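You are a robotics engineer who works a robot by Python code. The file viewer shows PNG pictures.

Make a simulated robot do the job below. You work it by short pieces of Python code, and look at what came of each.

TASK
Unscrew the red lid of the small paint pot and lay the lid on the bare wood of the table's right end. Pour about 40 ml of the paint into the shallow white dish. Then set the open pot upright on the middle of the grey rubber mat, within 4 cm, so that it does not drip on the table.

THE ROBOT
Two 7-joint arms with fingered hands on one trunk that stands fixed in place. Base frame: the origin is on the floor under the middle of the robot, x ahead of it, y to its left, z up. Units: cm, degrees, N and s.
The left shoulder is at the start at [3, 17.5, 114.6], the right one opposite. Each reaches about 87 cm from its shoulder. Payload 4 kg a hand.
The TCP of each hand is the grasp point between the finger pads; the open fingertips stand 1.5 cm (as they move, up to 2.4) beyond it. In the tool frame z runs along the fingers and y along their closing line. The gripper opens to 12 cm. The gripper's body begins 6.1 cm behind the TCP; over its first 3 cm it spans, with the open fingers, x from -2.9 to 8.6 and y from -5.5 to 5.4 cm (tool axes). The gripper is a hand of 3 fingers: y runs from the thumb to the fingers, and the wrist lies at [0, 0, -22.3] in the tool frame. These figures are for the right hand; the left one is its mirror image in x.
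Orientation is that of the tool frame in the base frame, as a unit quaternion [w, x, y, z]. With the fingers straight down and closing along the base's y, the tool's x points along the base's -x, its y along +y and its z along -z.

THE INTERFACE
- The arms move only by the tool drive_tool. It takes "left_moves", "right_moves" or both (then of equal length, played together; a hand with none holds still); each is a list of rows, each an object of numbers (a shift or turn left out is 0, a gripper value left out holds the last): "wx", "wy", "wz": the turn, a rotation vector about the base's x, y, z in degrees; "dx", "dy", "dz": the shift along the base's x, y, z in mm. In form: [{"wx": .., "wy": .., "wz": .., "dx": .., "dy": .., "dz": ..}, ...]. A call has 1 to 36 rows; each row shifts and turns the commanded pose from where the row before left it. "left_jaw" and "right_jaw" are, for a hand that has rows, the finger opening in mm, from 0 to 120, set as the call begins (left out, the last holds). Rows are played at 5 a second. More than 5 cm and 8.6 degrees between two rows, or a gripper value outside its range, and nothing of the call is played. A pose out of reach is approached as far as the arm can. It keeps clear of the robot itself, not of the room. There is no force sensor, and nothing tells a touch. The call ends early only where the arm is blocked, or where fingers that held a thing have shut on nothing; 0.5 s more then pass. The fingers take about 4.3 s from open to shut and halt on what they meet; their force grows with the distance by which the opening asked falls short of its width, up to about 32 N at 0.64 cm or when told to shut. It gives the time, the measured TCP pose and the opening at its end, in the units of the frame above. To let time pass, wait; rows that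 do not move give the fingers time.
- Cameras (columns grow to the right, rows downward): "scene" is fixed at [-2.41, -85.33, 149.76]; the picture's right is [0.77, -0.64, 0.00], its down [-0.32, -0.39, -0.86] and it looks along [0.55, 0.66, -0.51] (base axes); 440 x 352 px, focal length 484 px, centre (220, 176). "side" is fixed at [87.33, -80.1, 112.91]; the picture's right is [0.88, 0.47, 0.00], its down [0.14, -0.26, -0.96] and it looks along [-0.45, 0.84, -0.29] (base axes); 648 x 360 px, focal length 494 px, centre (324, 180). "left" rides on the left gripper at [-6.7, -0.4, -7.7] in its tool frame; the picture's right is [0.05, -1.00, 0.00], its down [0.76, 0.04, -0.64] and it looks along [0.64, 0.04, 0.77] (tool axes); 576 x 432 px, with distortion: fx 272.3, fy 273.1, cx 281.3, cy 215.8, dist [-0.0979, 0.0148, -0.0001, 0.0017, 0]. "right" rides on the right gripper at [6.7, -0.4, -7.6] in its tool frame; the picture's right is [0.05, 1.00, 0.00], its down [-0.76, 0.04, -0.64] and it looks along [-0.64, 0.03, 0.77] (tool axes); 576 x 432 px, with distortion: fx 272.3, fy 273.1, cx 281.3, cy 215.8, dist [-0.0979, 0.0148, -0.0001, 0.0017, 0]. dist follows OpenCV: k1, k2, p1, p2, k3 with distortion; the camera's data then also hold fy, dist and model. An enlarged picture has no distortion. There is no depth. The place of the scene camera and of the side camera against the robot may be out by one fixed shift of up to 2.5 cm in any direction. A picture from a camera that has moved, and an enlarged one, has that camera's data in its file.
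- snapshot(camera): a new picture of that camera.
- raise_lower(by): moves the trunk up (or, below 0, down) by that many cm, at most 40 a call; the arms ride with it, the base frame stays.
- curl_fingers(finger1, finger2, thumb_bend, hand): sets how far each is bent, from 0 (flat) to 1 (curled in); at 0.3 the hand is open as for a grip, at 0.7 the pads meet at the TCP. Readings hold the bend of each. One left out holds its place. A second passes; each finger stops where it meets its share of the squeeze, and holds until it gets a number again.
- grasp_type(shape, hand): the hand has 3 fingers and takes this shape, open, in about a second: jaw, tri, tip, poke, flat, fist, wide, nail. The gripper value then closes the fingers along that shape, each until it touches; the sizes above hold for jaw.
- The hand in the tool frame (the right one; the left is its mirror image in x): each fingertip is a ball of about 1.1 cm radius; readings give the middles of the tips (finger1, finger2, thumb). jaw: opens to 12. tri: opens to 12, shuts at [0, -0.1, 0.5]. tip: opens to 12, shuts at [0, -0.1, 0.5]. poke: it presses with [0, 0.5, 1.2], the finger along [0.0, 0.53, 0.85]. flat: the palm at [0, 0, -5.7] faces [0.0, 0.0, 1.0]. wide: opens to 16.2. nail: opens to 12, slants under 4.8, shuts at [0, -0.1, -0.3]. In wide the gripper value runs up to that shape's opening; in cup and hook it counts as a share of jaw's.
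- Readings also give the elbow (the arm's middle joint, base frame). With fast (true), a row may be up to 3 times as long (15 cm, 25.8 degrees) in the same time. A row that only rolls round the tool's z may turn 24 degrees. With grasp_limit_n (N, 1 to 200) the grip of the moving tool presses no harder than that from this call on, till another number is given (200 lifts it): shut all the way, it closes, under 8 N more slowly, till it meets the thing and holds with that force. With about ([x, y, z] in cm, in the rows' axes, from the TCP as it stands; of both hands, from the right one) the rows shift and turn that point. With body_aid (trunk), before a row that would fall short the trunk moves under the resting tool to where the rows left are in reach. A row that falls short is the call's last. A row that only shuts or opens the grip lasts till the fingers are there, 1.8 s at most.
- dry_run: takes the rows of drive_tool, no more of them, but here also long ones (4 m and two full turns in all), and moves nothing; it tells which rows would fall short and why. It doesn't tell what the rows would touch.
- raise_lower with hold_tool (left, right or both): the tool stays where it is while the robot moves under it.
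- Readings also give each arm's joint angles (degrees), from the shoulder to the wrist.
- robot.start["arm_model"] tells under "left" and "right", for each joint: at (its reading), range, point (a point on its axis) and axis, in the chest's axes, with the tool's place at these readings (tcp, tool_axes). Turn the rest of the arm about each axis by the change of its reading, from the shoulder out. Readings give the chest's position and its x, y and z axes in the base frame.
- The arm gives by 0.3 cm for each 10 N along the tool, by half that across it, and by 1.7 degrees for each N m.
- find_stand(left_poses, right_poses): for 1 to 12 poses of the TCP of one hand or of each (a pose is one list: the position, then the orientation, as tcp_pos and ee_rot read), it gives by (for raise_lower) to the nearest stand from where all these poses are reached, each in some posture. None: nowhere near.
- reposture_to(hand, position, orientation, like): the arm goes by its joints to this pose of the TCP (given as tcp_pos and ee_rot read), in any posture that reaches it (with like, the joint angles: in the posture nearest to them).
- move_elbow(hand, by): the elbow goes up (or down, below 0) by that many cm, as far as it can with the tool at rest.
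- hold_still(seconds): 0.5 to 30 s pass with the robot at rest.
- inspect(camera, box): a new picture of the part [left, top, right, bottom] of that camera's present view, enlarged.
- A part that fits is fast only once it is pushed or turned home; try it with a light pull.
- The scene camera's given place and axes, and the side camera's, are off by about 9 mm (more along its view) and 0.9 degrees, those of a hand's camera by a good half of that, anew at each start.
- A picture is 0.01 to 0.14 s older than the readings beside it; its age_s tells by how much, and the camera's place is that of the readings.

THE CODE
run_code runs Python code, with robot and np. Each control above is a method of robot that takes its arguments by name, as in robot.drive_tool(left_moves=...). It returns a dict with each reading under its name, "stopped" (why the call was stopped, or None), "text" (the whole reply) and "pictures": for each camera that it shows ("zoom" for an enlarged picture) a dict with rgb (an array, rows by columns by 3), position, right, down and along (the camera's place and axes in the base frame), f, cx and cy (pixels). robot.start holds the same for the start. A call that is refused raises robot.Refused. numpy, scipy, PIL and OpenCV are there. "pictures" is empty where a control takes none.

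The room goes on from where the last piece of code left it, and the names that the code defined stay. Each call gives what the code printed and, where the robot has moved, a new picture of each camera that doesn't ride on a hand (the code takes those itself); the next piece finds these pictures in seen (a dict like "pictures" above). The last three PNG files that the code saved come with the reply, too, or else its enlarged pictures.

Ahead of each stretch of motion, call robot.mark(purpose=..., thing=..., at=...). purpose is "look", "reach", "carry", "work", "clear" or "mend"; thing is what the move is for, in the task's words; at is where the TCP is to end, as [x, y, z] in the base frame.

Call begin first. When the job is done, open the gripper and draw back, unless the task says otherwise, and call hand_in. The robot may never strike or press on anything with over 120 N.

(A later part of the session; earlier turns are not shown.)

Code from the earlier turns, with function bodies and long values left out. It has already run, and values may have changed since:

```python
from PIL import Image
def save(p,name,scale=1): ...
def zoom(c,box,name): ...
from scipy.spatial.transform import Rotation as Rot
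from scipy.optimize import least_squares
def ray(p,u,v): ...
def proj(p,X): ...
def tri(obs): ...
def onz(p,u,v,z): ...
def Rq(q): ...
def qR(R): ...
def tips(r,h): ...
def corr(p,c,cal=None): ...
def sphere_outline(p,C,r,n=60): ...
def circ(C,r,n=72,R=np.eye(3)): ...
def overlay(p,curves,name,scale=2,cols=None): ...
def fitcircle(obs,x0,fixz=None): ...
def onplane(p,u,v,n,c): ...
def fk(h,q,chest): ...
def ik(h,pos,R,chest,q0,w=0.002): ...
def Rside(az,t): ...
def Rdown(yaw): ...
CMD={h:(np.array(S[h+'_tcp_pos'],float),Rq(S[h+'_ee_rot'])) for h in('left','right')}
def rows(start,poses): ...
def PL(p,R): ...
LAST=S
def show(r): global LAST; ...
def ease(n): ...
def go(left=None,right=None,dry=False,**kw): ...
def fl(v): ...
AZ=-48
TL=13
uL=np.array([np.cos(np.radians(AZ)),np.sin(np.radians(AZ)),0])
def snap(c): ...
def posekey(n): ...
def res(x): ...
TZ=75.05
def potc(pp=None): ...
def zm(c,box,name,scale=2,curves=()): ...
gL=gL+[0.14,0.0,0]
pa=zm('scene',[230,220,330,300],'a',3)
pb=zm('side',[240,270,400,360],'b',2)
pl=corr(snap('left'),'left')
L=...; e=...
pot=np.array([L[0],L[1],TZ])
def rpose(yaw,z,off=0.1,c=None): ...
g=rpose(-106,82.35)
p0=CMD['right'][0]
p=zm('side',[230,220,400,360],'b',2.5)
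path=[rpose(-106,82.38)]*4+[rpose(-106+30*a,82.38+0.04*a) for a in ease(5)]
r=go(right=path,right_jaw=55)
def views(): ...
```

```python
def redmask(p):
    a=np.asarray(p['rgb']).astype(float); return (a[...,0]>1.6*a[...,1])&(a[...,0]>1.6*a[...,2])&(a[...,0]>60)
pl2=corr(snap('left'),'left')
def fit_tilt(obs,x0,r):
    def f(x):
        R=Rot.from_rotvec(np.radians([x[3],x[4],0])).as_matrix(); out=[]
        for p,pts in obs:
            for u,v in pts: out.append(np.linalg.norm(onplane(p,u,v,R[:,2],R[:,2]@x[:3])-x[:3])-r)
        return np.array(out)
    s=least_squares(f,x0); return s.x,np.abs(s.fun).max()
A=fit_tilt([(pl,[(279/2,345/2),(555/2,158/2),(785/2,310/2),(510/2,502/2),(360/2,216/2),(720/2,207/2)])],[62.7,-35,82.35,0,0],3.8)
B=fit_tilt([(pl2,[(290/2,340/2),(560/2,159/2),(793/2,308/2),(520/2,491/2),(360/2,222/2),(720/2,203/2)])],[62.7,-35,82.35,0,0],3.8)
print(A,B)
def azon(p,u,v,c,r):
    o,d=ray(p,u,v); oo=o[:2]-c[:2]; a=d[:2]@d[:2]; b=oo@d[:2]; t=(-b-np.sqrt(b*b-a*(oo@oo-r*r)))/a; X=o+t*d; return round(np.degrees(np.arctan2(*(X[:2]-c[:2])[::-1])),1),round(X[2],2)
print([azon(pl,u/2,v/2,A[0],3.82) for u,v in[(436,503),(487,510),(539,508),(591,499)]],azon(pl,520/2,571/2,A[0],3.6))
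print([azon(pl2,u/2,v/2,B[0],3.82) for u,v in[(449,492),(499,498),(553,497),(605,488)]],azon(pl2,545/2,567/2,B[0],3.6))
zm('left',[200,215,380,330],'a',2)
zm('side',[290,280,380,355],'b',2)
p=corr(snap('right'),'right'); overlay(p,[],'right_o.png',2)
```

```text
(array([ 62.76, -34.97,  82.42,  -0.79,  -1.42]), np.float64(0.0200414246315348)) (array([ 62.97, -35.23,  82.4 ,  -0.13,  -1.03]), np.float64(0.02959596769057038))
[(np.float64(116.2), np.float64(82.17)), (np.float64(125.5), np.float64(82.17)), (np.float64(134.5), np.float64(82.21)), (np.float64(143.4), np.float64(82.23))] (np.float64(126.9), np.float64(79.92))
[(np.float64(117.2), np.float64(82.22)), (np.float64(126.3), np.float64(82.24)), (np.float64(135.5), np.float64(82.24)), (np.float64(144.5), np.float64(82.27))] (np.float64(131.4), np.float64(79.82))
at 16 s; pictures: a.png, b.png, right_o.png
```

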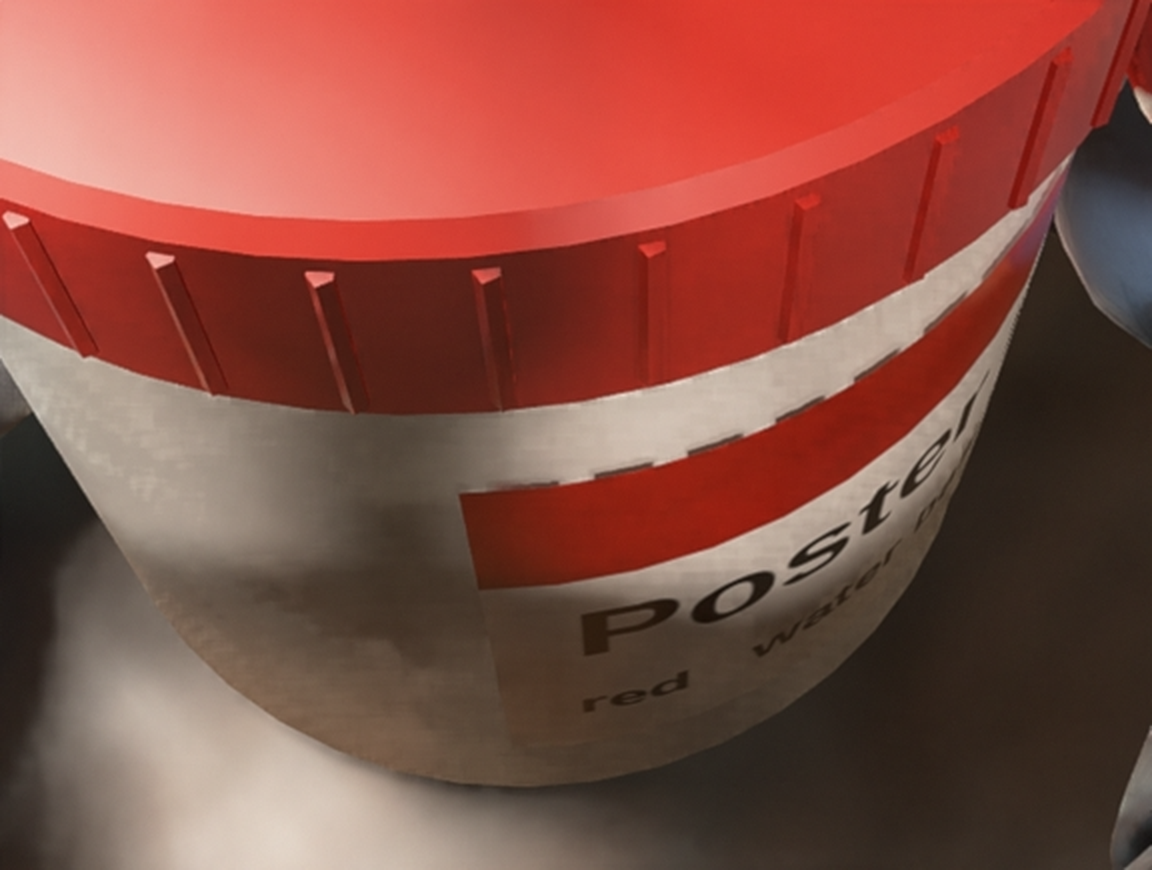

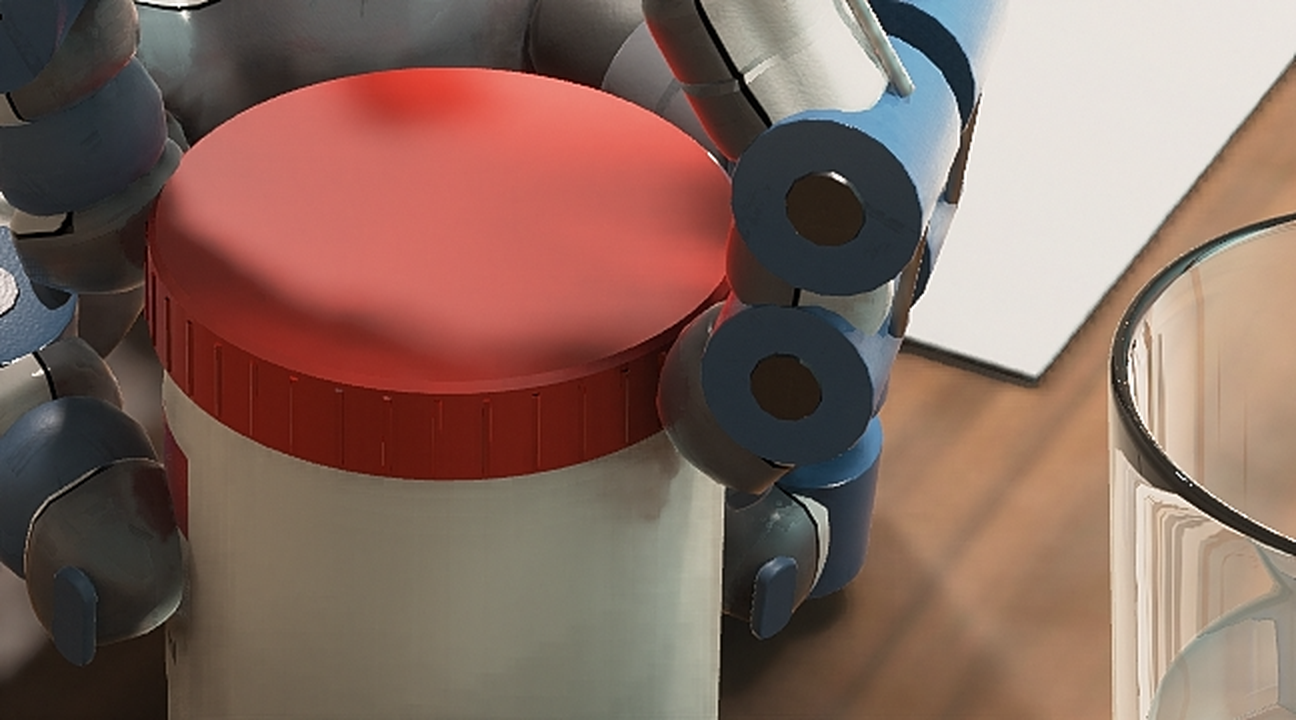

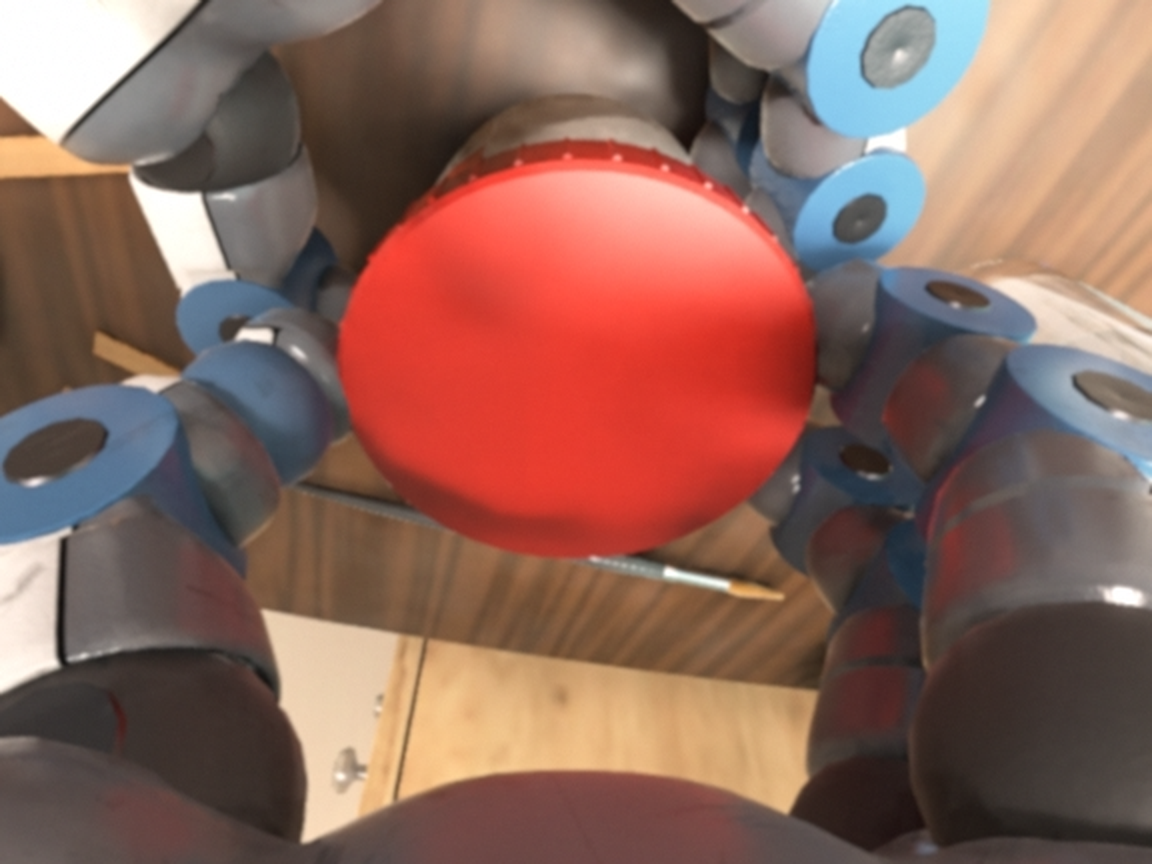

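```python
def stroke(y0,y1,z,dz=0.05):
    yc=np.degrees(np.arctan2(-CMD['right'][1][0,1],CMD['right'][1][1,1])); zc=CMD['right'][0][2]
    go(right=[rpose(yc,zc)]*2+[rpose(yc+(y0-yc)*a,zc+(z-zc)*a) for a in ease(4)],right_jaw=82)
    return go(right=[rpose(y0,z)]*2+[rpose(y0+(y1-y0)*a,z+dz*a) for a in ease(5)],right_jaw=55)
r=stroke(-110,-78,82.52)
p=corr(snap('left'),'left'); overlay(p,[],'left_o.png',2); pl3=p
zm('side',[290,280,380,355],'b',2)
print(tips(r,'right')-pot,tips(r,'left')-pot)
```

```text
t 19.1 stopped None chest [0.05, 0.09, 101.55]
left [62.57, -34.61, 78.32] err [-0.06 -0.07 -0.06] [ 0.15  0.   -0.14] w 6.42 tips [[-1.57, 4.22, 0.42], [1.48, 4.33, 0.35], [0.02, -4.38, 0.3]] q [-47.0, 97.8, -32.5, 53.9, -12.6, -35.9, 117.7]
right [62.8, -34.8, 82.36] err [ 0.15  0.13 -0.16] [-0.04  0.25 -0.2 ] w 8.16 tips [[1.46, 5.22, 0.49], [-1.48, 5.12, 0.47], [-0.05, -5.34, 0.31]] q [10.0, 61.9, -12.4, 42.4, -9.0, 71.1, 7.4]
t 21.6 stopped None chest [0.06, 0.09, 101.55]
left [62.66, -34.54, 78.34] err [ 0.03 -0.   -0.04] [0.11 0.18 0.39] w 6.42 tips [[-1.56, 4.2, 0.33], [1.5, 4.22, 0.41], [-0.02, -4.48, 0.25]] q [-47.2, 97.8, -32.5, 53.9, -11.8, -35.5, 117.4]
right [62.62, -34.93, 82.36] err [-0.02  0.06 -0.21] [ 0.    0.   -0.14] w 6.65 tips [[1.41, 4.41, 0.49], [-1.62, 4.47, 0.52], [-0.04, -4.56, 0.3]] q [11.9, 61.3, -7.2, 43.0, -13.8, 71.1, -22.9]
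[[ 3.9   2.32  6.82]
 [ 4.59 -0.63  6.79]
 [-4.58 -0.94  7.01]] [[ 3.48  2.76  4.73]
 [ 3.07  3.23  1.73]
 [-3.22 -2.78  3.26]]
at 22 s; pictures: scene, side, left_o.png, b.png
```

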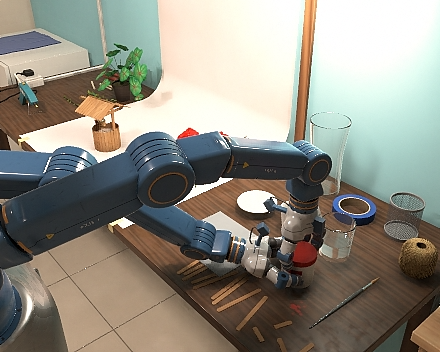

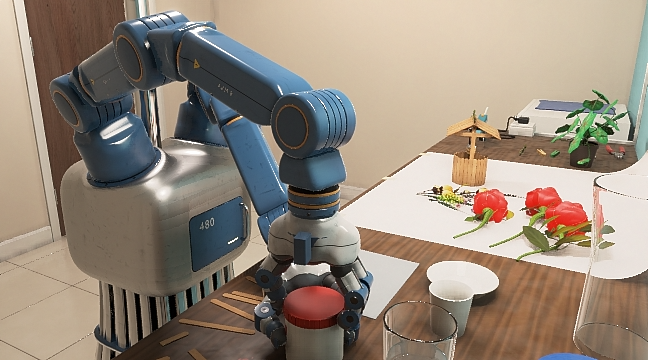

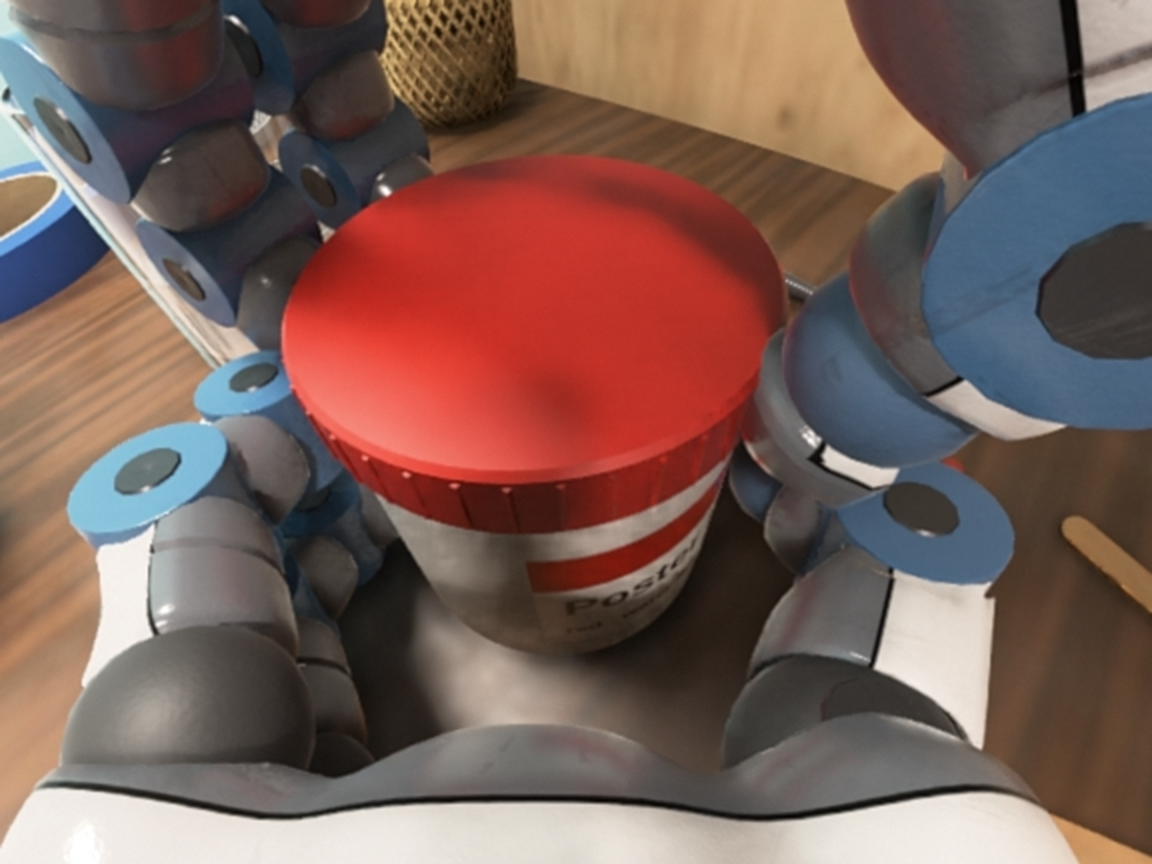

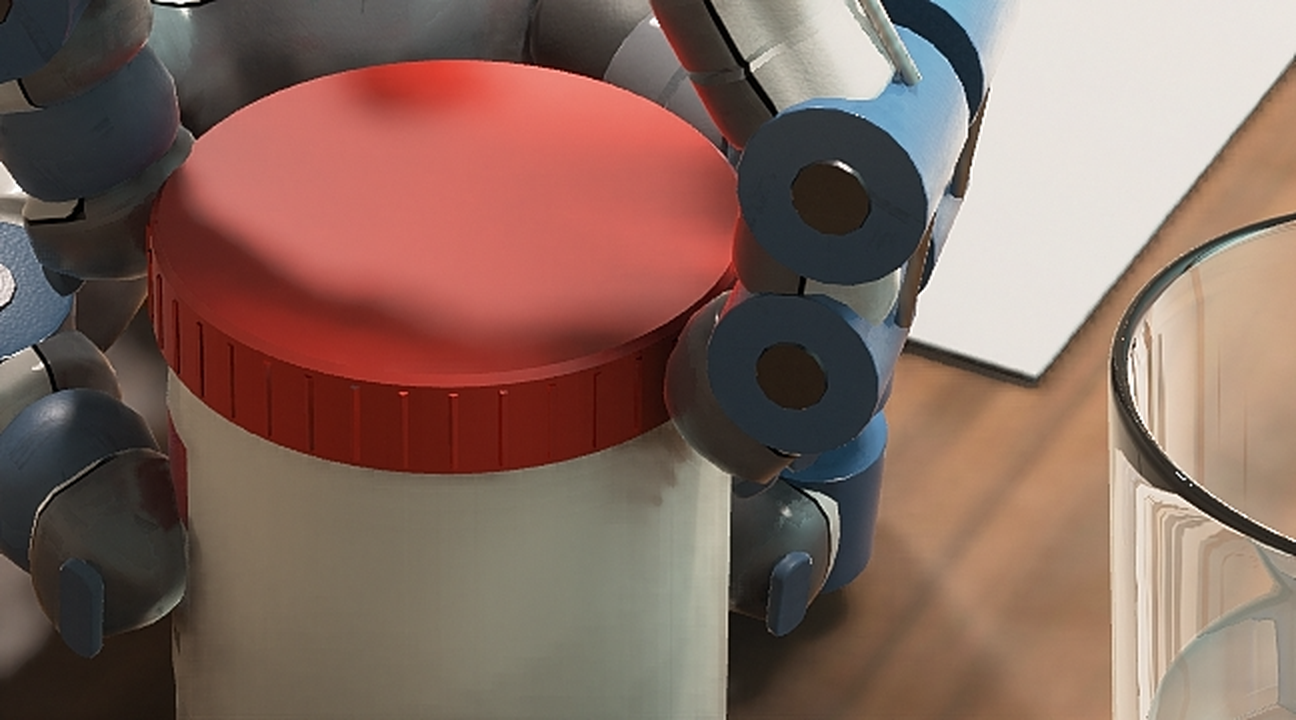

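```python
CMD['right']=(CMD['right'][0]+[0.05,0.03,-0.16],CMD['right'][1])
pot=np.array([62.80,-35.02,TZ])
go(right=[rpose(-78,82.41),rpose(-79,82.45),rpose(-84,83.0),rpose(-90,83.9),rpose(-95,84.6)],right_jaw=80)
r=go(right=[rpose(-95-10*a,84.6-0.15*a) for a in ease(9)],right_jaw=30)
views(); print(tips(r,'right')-pot)
```

```text
t 23.9 stopped None chest [0.06, 0.08, 101.55]
left [62.45, -34.54, 78.38] err [-0.18 -0.    0.  ] [ 0.05 -0.05 -0.03] w 6.42 tips [[-1.56, 4.2, 0.33], [1.5, 4.22, 0.41], [-0.02, -4.48, 0.25]] q [-47.0, 97.8, -32.5, 53.9, -12.6, -35.9, 117.7]
right [62.83, -34.86, 84.72] err [0.13 0.15 0.12] [-0.08 -0.08 -0.03] w 8.03 tips [[1.41, 5.14, 0.58], [-1.62, 4.94, 0.44], [-0.03, -5.2, 0.3]] q [10.2, 60.2, -9.9, 41.4, -11.3, 73.7, -7.1]
t 26.8 stopped None chest [0.05, 0.08, 101.55]
left [62.45, -34.54, 78.39] err [-0.18 -0.    0.01] [ 0.22 -0.02 -0.23] w 6.42 tips [[-1.56, 4.2, 0.33], [1.5, 4.22, 0.41], [-0.02, -4.48, 0.25]] q [-47.0, 97.8, -32.5, 53.9, -12.6, -35.8, 117.7]
right [62.62, -34.98, 84.53] err [-0.08  0.01  0.08] [-0.18 -0.14  0.05] w 3.04 tips [[1.44, 2.51, 0.39], [-1.67, 2.66, 0.31], [-0.01, -2.66, 0.29]] q [9.6, 59.8, -11.6, 42.6, -9.9, 72.9, 2.5]
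[[ 2.62  0.78  9.09]
 [ 1.96 -2.26  9.18]
 [-2.75  0.72  9.18]]
at 27 s; pictures: scene, side, left_o.png, a.png, b.png
```

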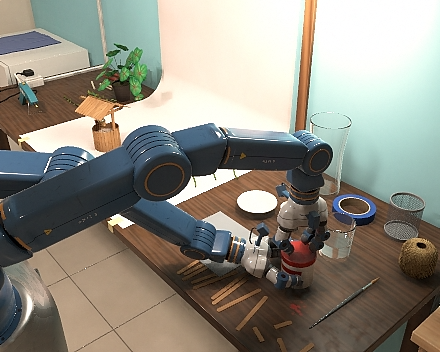

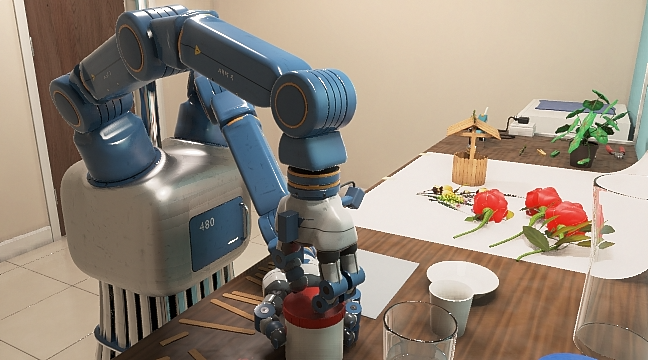

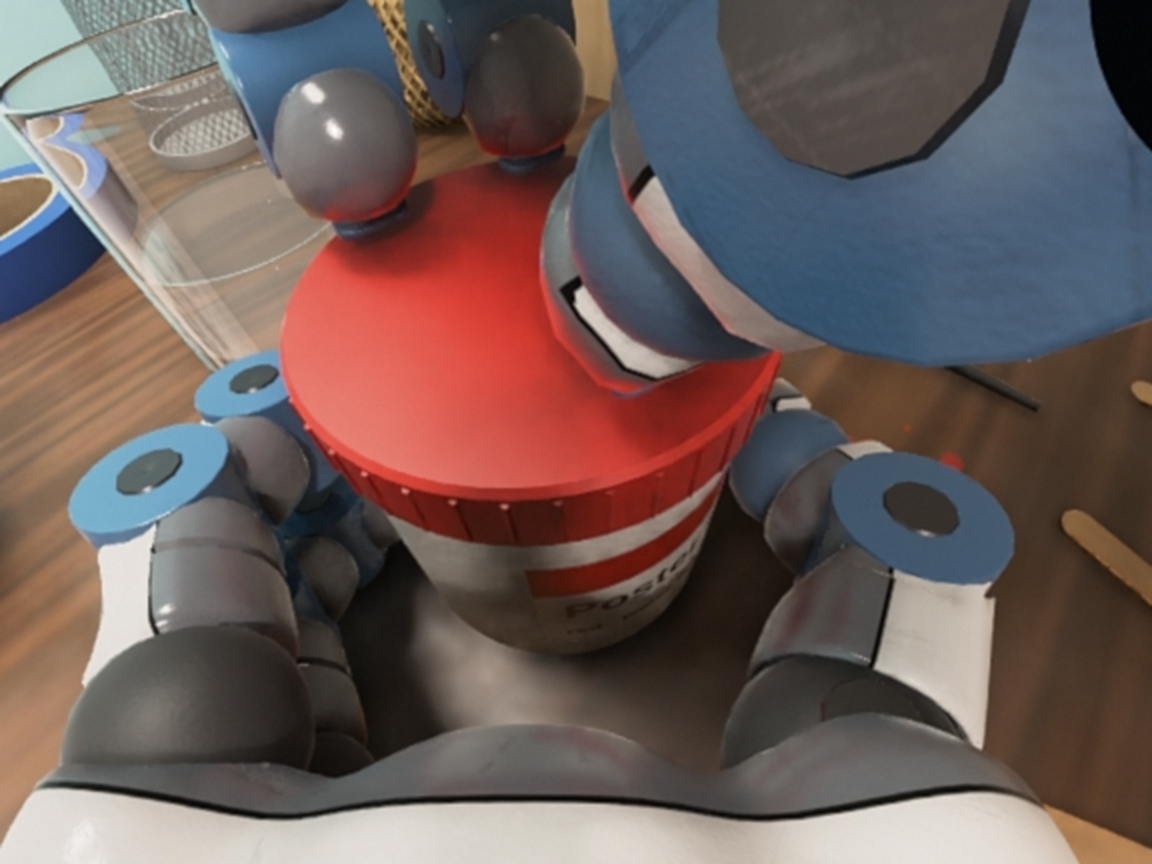

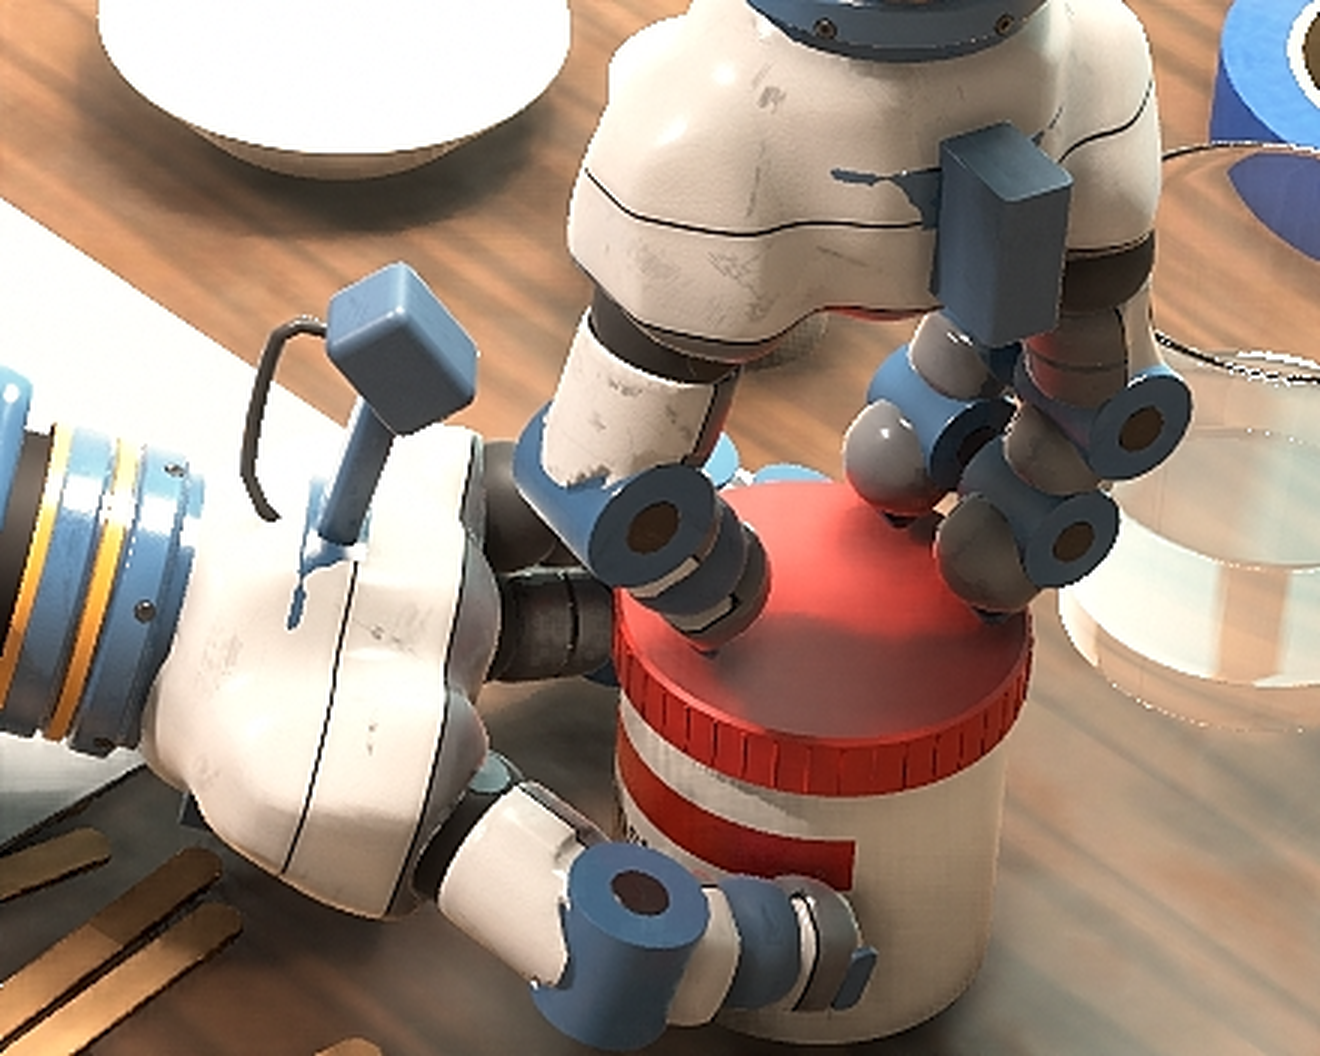

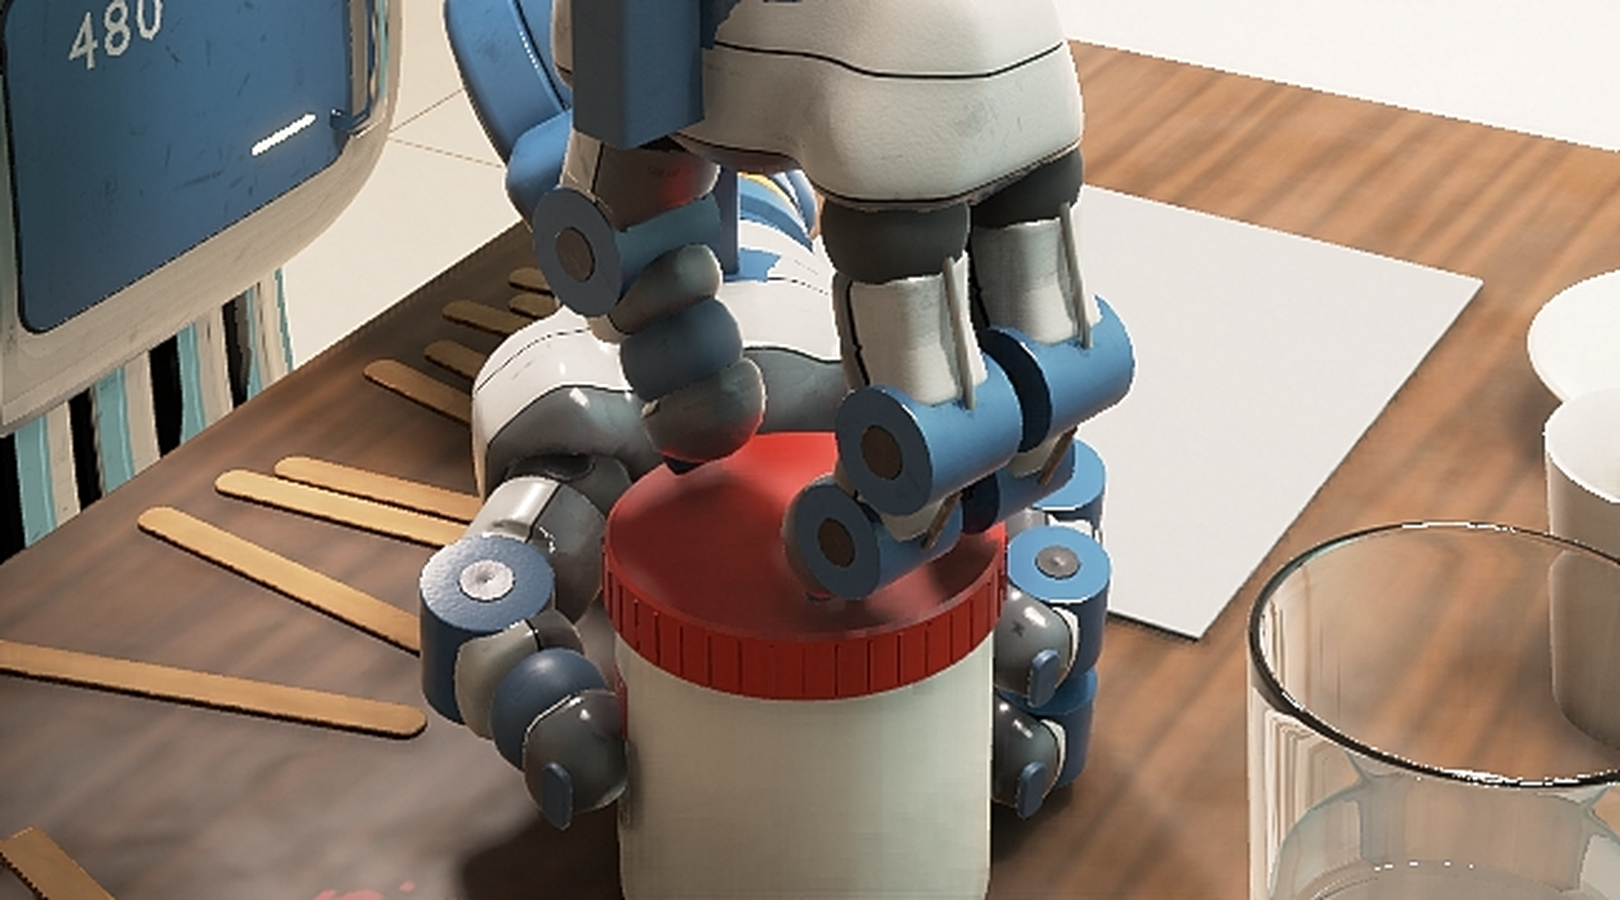

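```python
pa=zm('scene',[230,200,340,290],'a',3); pb=zm('side',[230,220,400,360],'b',2.5)
def intool(X,h,r=None):
    r=r or LAST; return (X-np.array(r[h+'_tcp_pos']))@Rq(r[h+'_ee_rot'])
for nm,a,b in[('thumbhub',(652,527),(575,254)),('f2hub',(1141,428),(882,453)),('f2hub2',(1072,540),(836,542))]:
    X,e=tri([(pa,a[0]/3,a[1]/3),(pb,b[0]/2.5,b[1]/2.5)]); print(nm,intool(X,'right'),e)
yL=Rside(AZ,TL)[:,1]
for nm,(u,v,y) in dict(c1=(478,352,0.7),c2=(475,392,-1.5),c3=(403,435,-1.5)).items():
    X=onplane(pa,u/3,v/3,yL,yL@np.array(LAST['left_tcp_pos'])+y); print(nm,-(X-pot)@uL,X[2])
def lidlevel():
    p=corr(robot.inspect(camera='side',box=[285,280,393,340])['pictures']['zoom'],'side'); a=np.asarray(p['rgb']).astype(float)
    c=int(proj(p,pot+[0,0,7.3])[0][0]); col=a[:,c-12:c+12].mean(1); f=col[:,1]/col[:,0]
    i=np.where(f[170:260]>0.6)[0][0]+170; v=i-(f[i]-0.6)/(f[i]-f[i-1]); return round(v,2),azon(p,c,v+0.5,pot,3.8)[1]
def ribs():
    p=zm('left',[200,215,380,330],'ribs',1.5); return p
print(lidlevel()); p0r=ribs()
robot.mark(purpose='work',thing='red lid',at=fl(rpose(0,83.5,0)[0]))
path=[rpose(-105,83.9,0),rpose(-105,83.45,0)]+[rpose(-105+103.5*a,83.45+0.08*a,0) for a in ease(18)]
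r=go(right=path); print(lidlevel()); p1r=ribs()
Image.fromarray(np.vstack([p0r['rgb'][:300],p1r['rgb'][:300]]).astype(np.uint8)).save('ribs.png')
zm('scene',[230,200,340,290],'a',3); zm('side',[230,220,400,360],'b',2.5);
```

```text
thumbhub [-1.39 -4.74 -2.58] [0.01, 0.01]
f2hub [-2.79  4.65 -2.54] [0.03, 0.03]
f2hub2 [-2.69  3.48 -0.32] [0.03, 0.03]
c1 6.665392372719458 87.15508439449977
c2 6.638954178401618 87.91792554728605
c3 7.886153240623661 86.8219474805895
(np.float64(189.43), np.float64(83.64))
t 31.1 stopped None chest [-0.01, 0.11, 101.55]
left [62.59, -34.62, 78.22] err [-0.04 -0.08 -0.16] [ 0.32 -0.07 -0.01] w 6.42 tips [[-1.56, 4.2, 0.33], [1.51, 4.13, 0.42], [-0.02, -4.48, 0.25]] q [-46.9, 98.1, -32.5, 53.3, -12.5, -35.3, 117.6]
right [62.77, -35.09, 84.19] err [-0.03 -0.07  0.66] [-0.46 -0.11 -0.33] w 3.04 tips [[1.44, 2.51, 0.39], [-1.67, 2.66, 0.31], [0.0, -2.79, 0.21]] q [15.2, 60.2, 4.3, 41.9, -24.5, 74.3, -95.4]
Traceback (most recent call last):
  File "code23", line 19, in <module>
    r=go(right=path); print(lidlevel()); p1r=ribs()
                            ~~~~~~~~^^
  File "code23", line 13, in lidlevel
    i=np.where(f[170:260]>0.6)[0][0]+170; v=i-(f[i]-0.6)/(f[i]-f[i-1]); return round(v,2),azon(p,c,v+0.5,pot,3.8)[1]
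      ~~~~~~~~~~~~~~~~~~~~~~~~~~~^^^
IndexError: index 0 is out of bounds for axis 0 with size 0
at 31 s; pictures: scene, side, a.png, b.png, ribs.png
```

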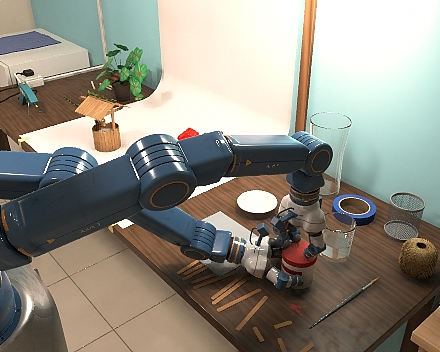

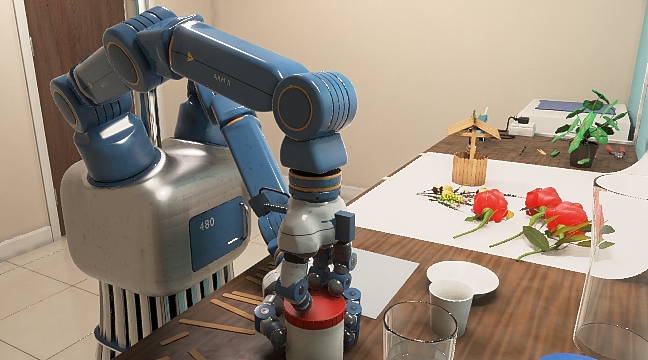

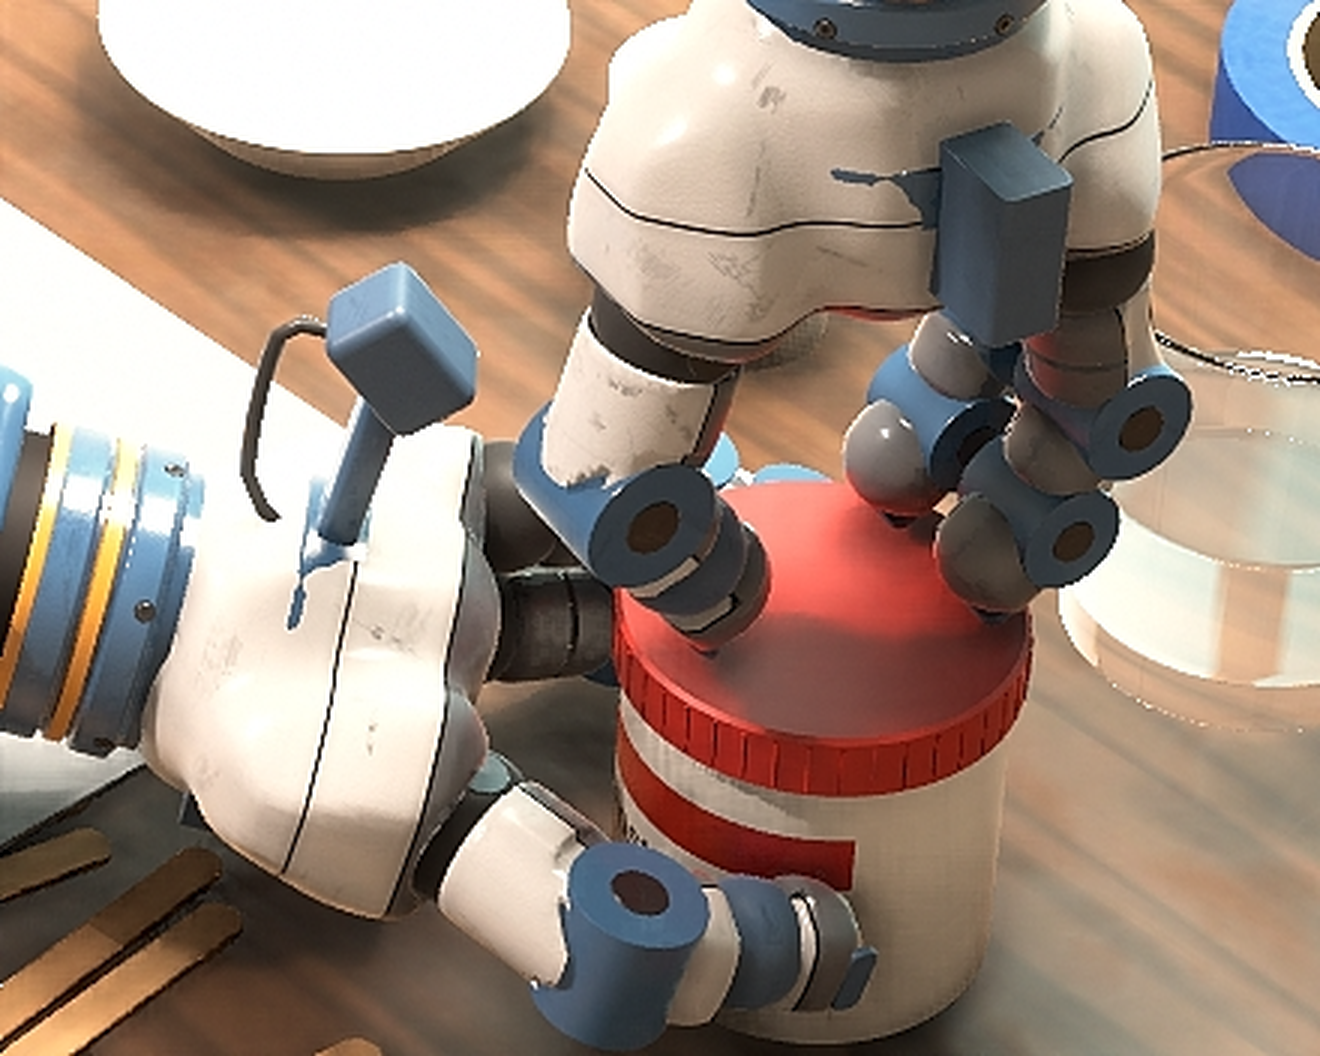

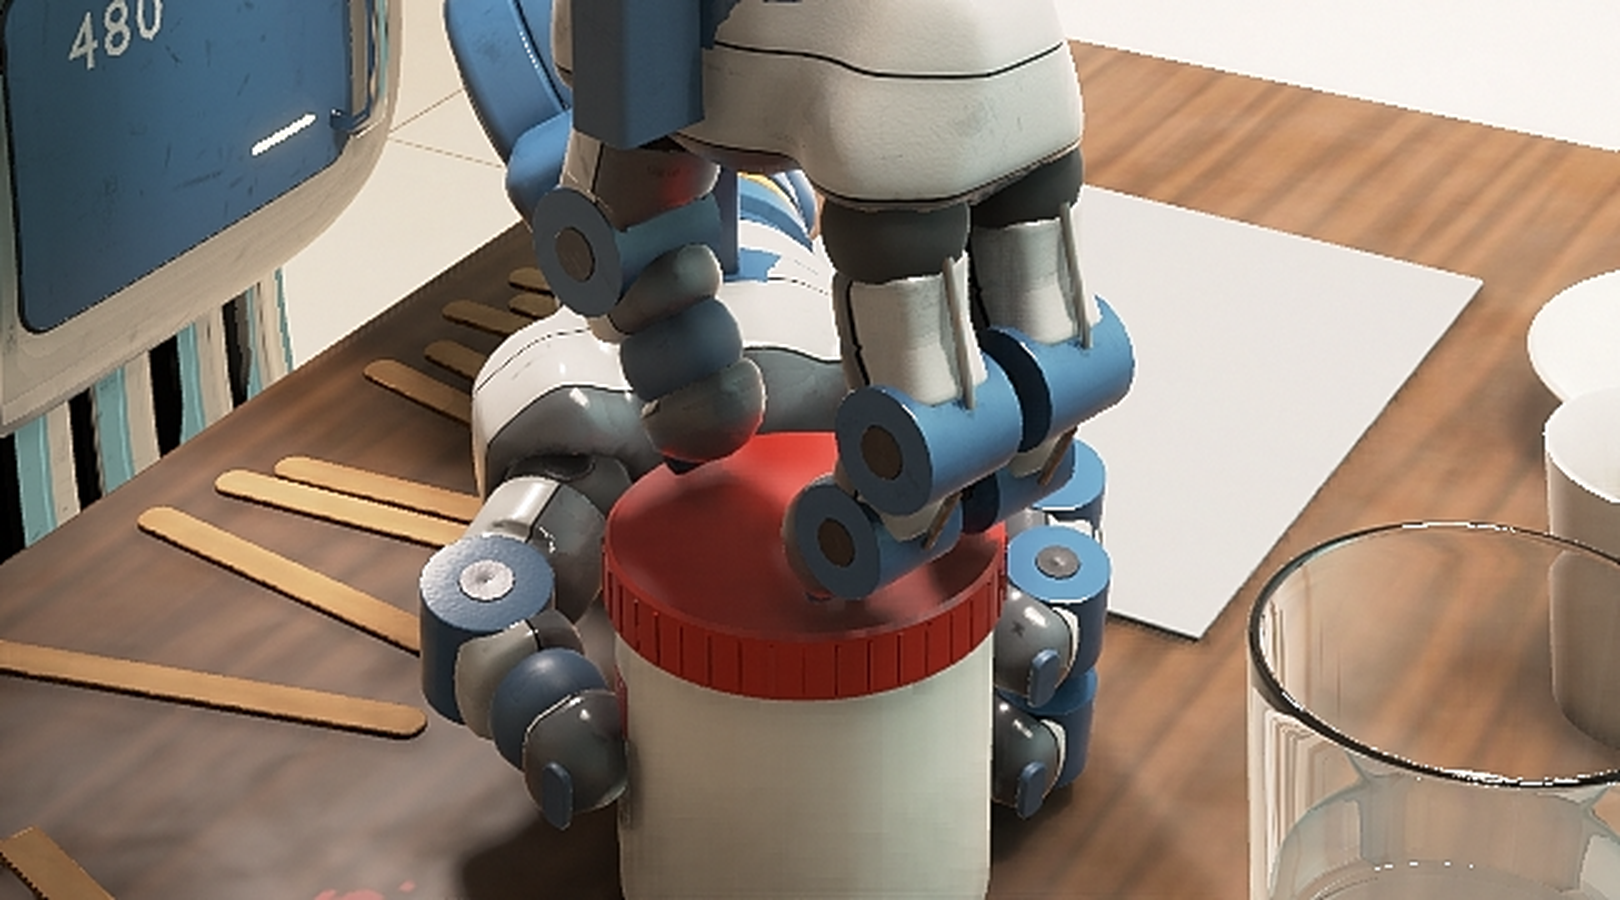

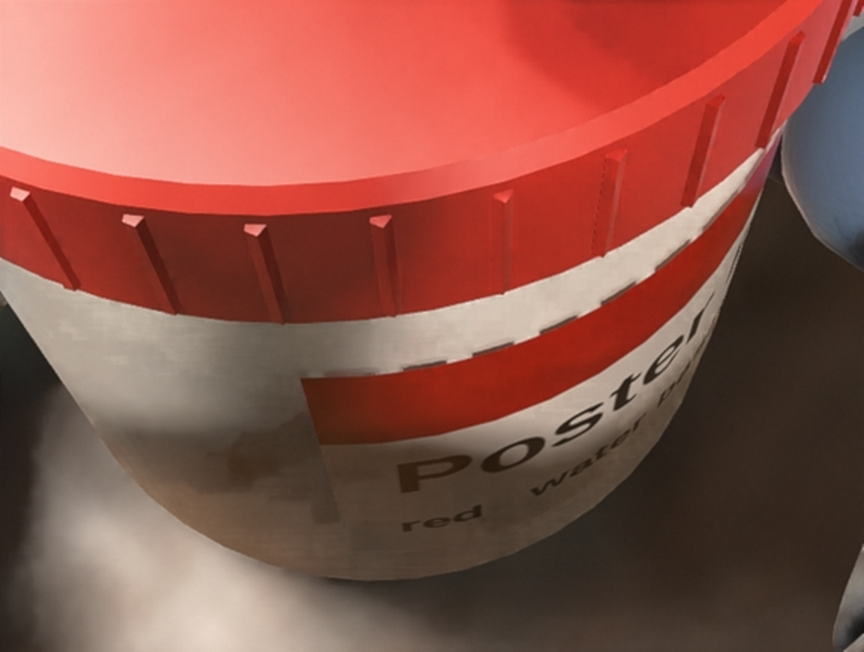

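```python
def lidlevel(p=None):
    p=p or corr(robot.inspect(camera='side',box=[230,220,400,360])['pictures']['zoom'],'side'); a=np.asarray(p['rgb']).astype(float)
    c=326; col=a[:,c-6:c+6].mean(1); f=col[:,1]/col[:,0]
    i=np.where(f[:330]<0.6)[0][-1]+1; v=i-(f[i]-0.6)/(f[i]-f[i-1]); return round(float(v),2),float(azon(p,c,v+0.5,pot,3.8)[1])
print(lidlevel(pb),lidlevel()); p1r=ribs()
Image.fromarray(np.vstack([p0r['rgb'][:300],p1r['rgb'][:300]]).astype(np.uint8)).resize((864,900)).save('ribs.png')
zm('scene',[230,200,340,290],'a',3); zm('side',[230,220,400,360],'b',2.5);
```

```text
(279.68, 81.39) (282.63, 81.23)
at 31 s; pictures: ribs.png, a.png, b.png
```

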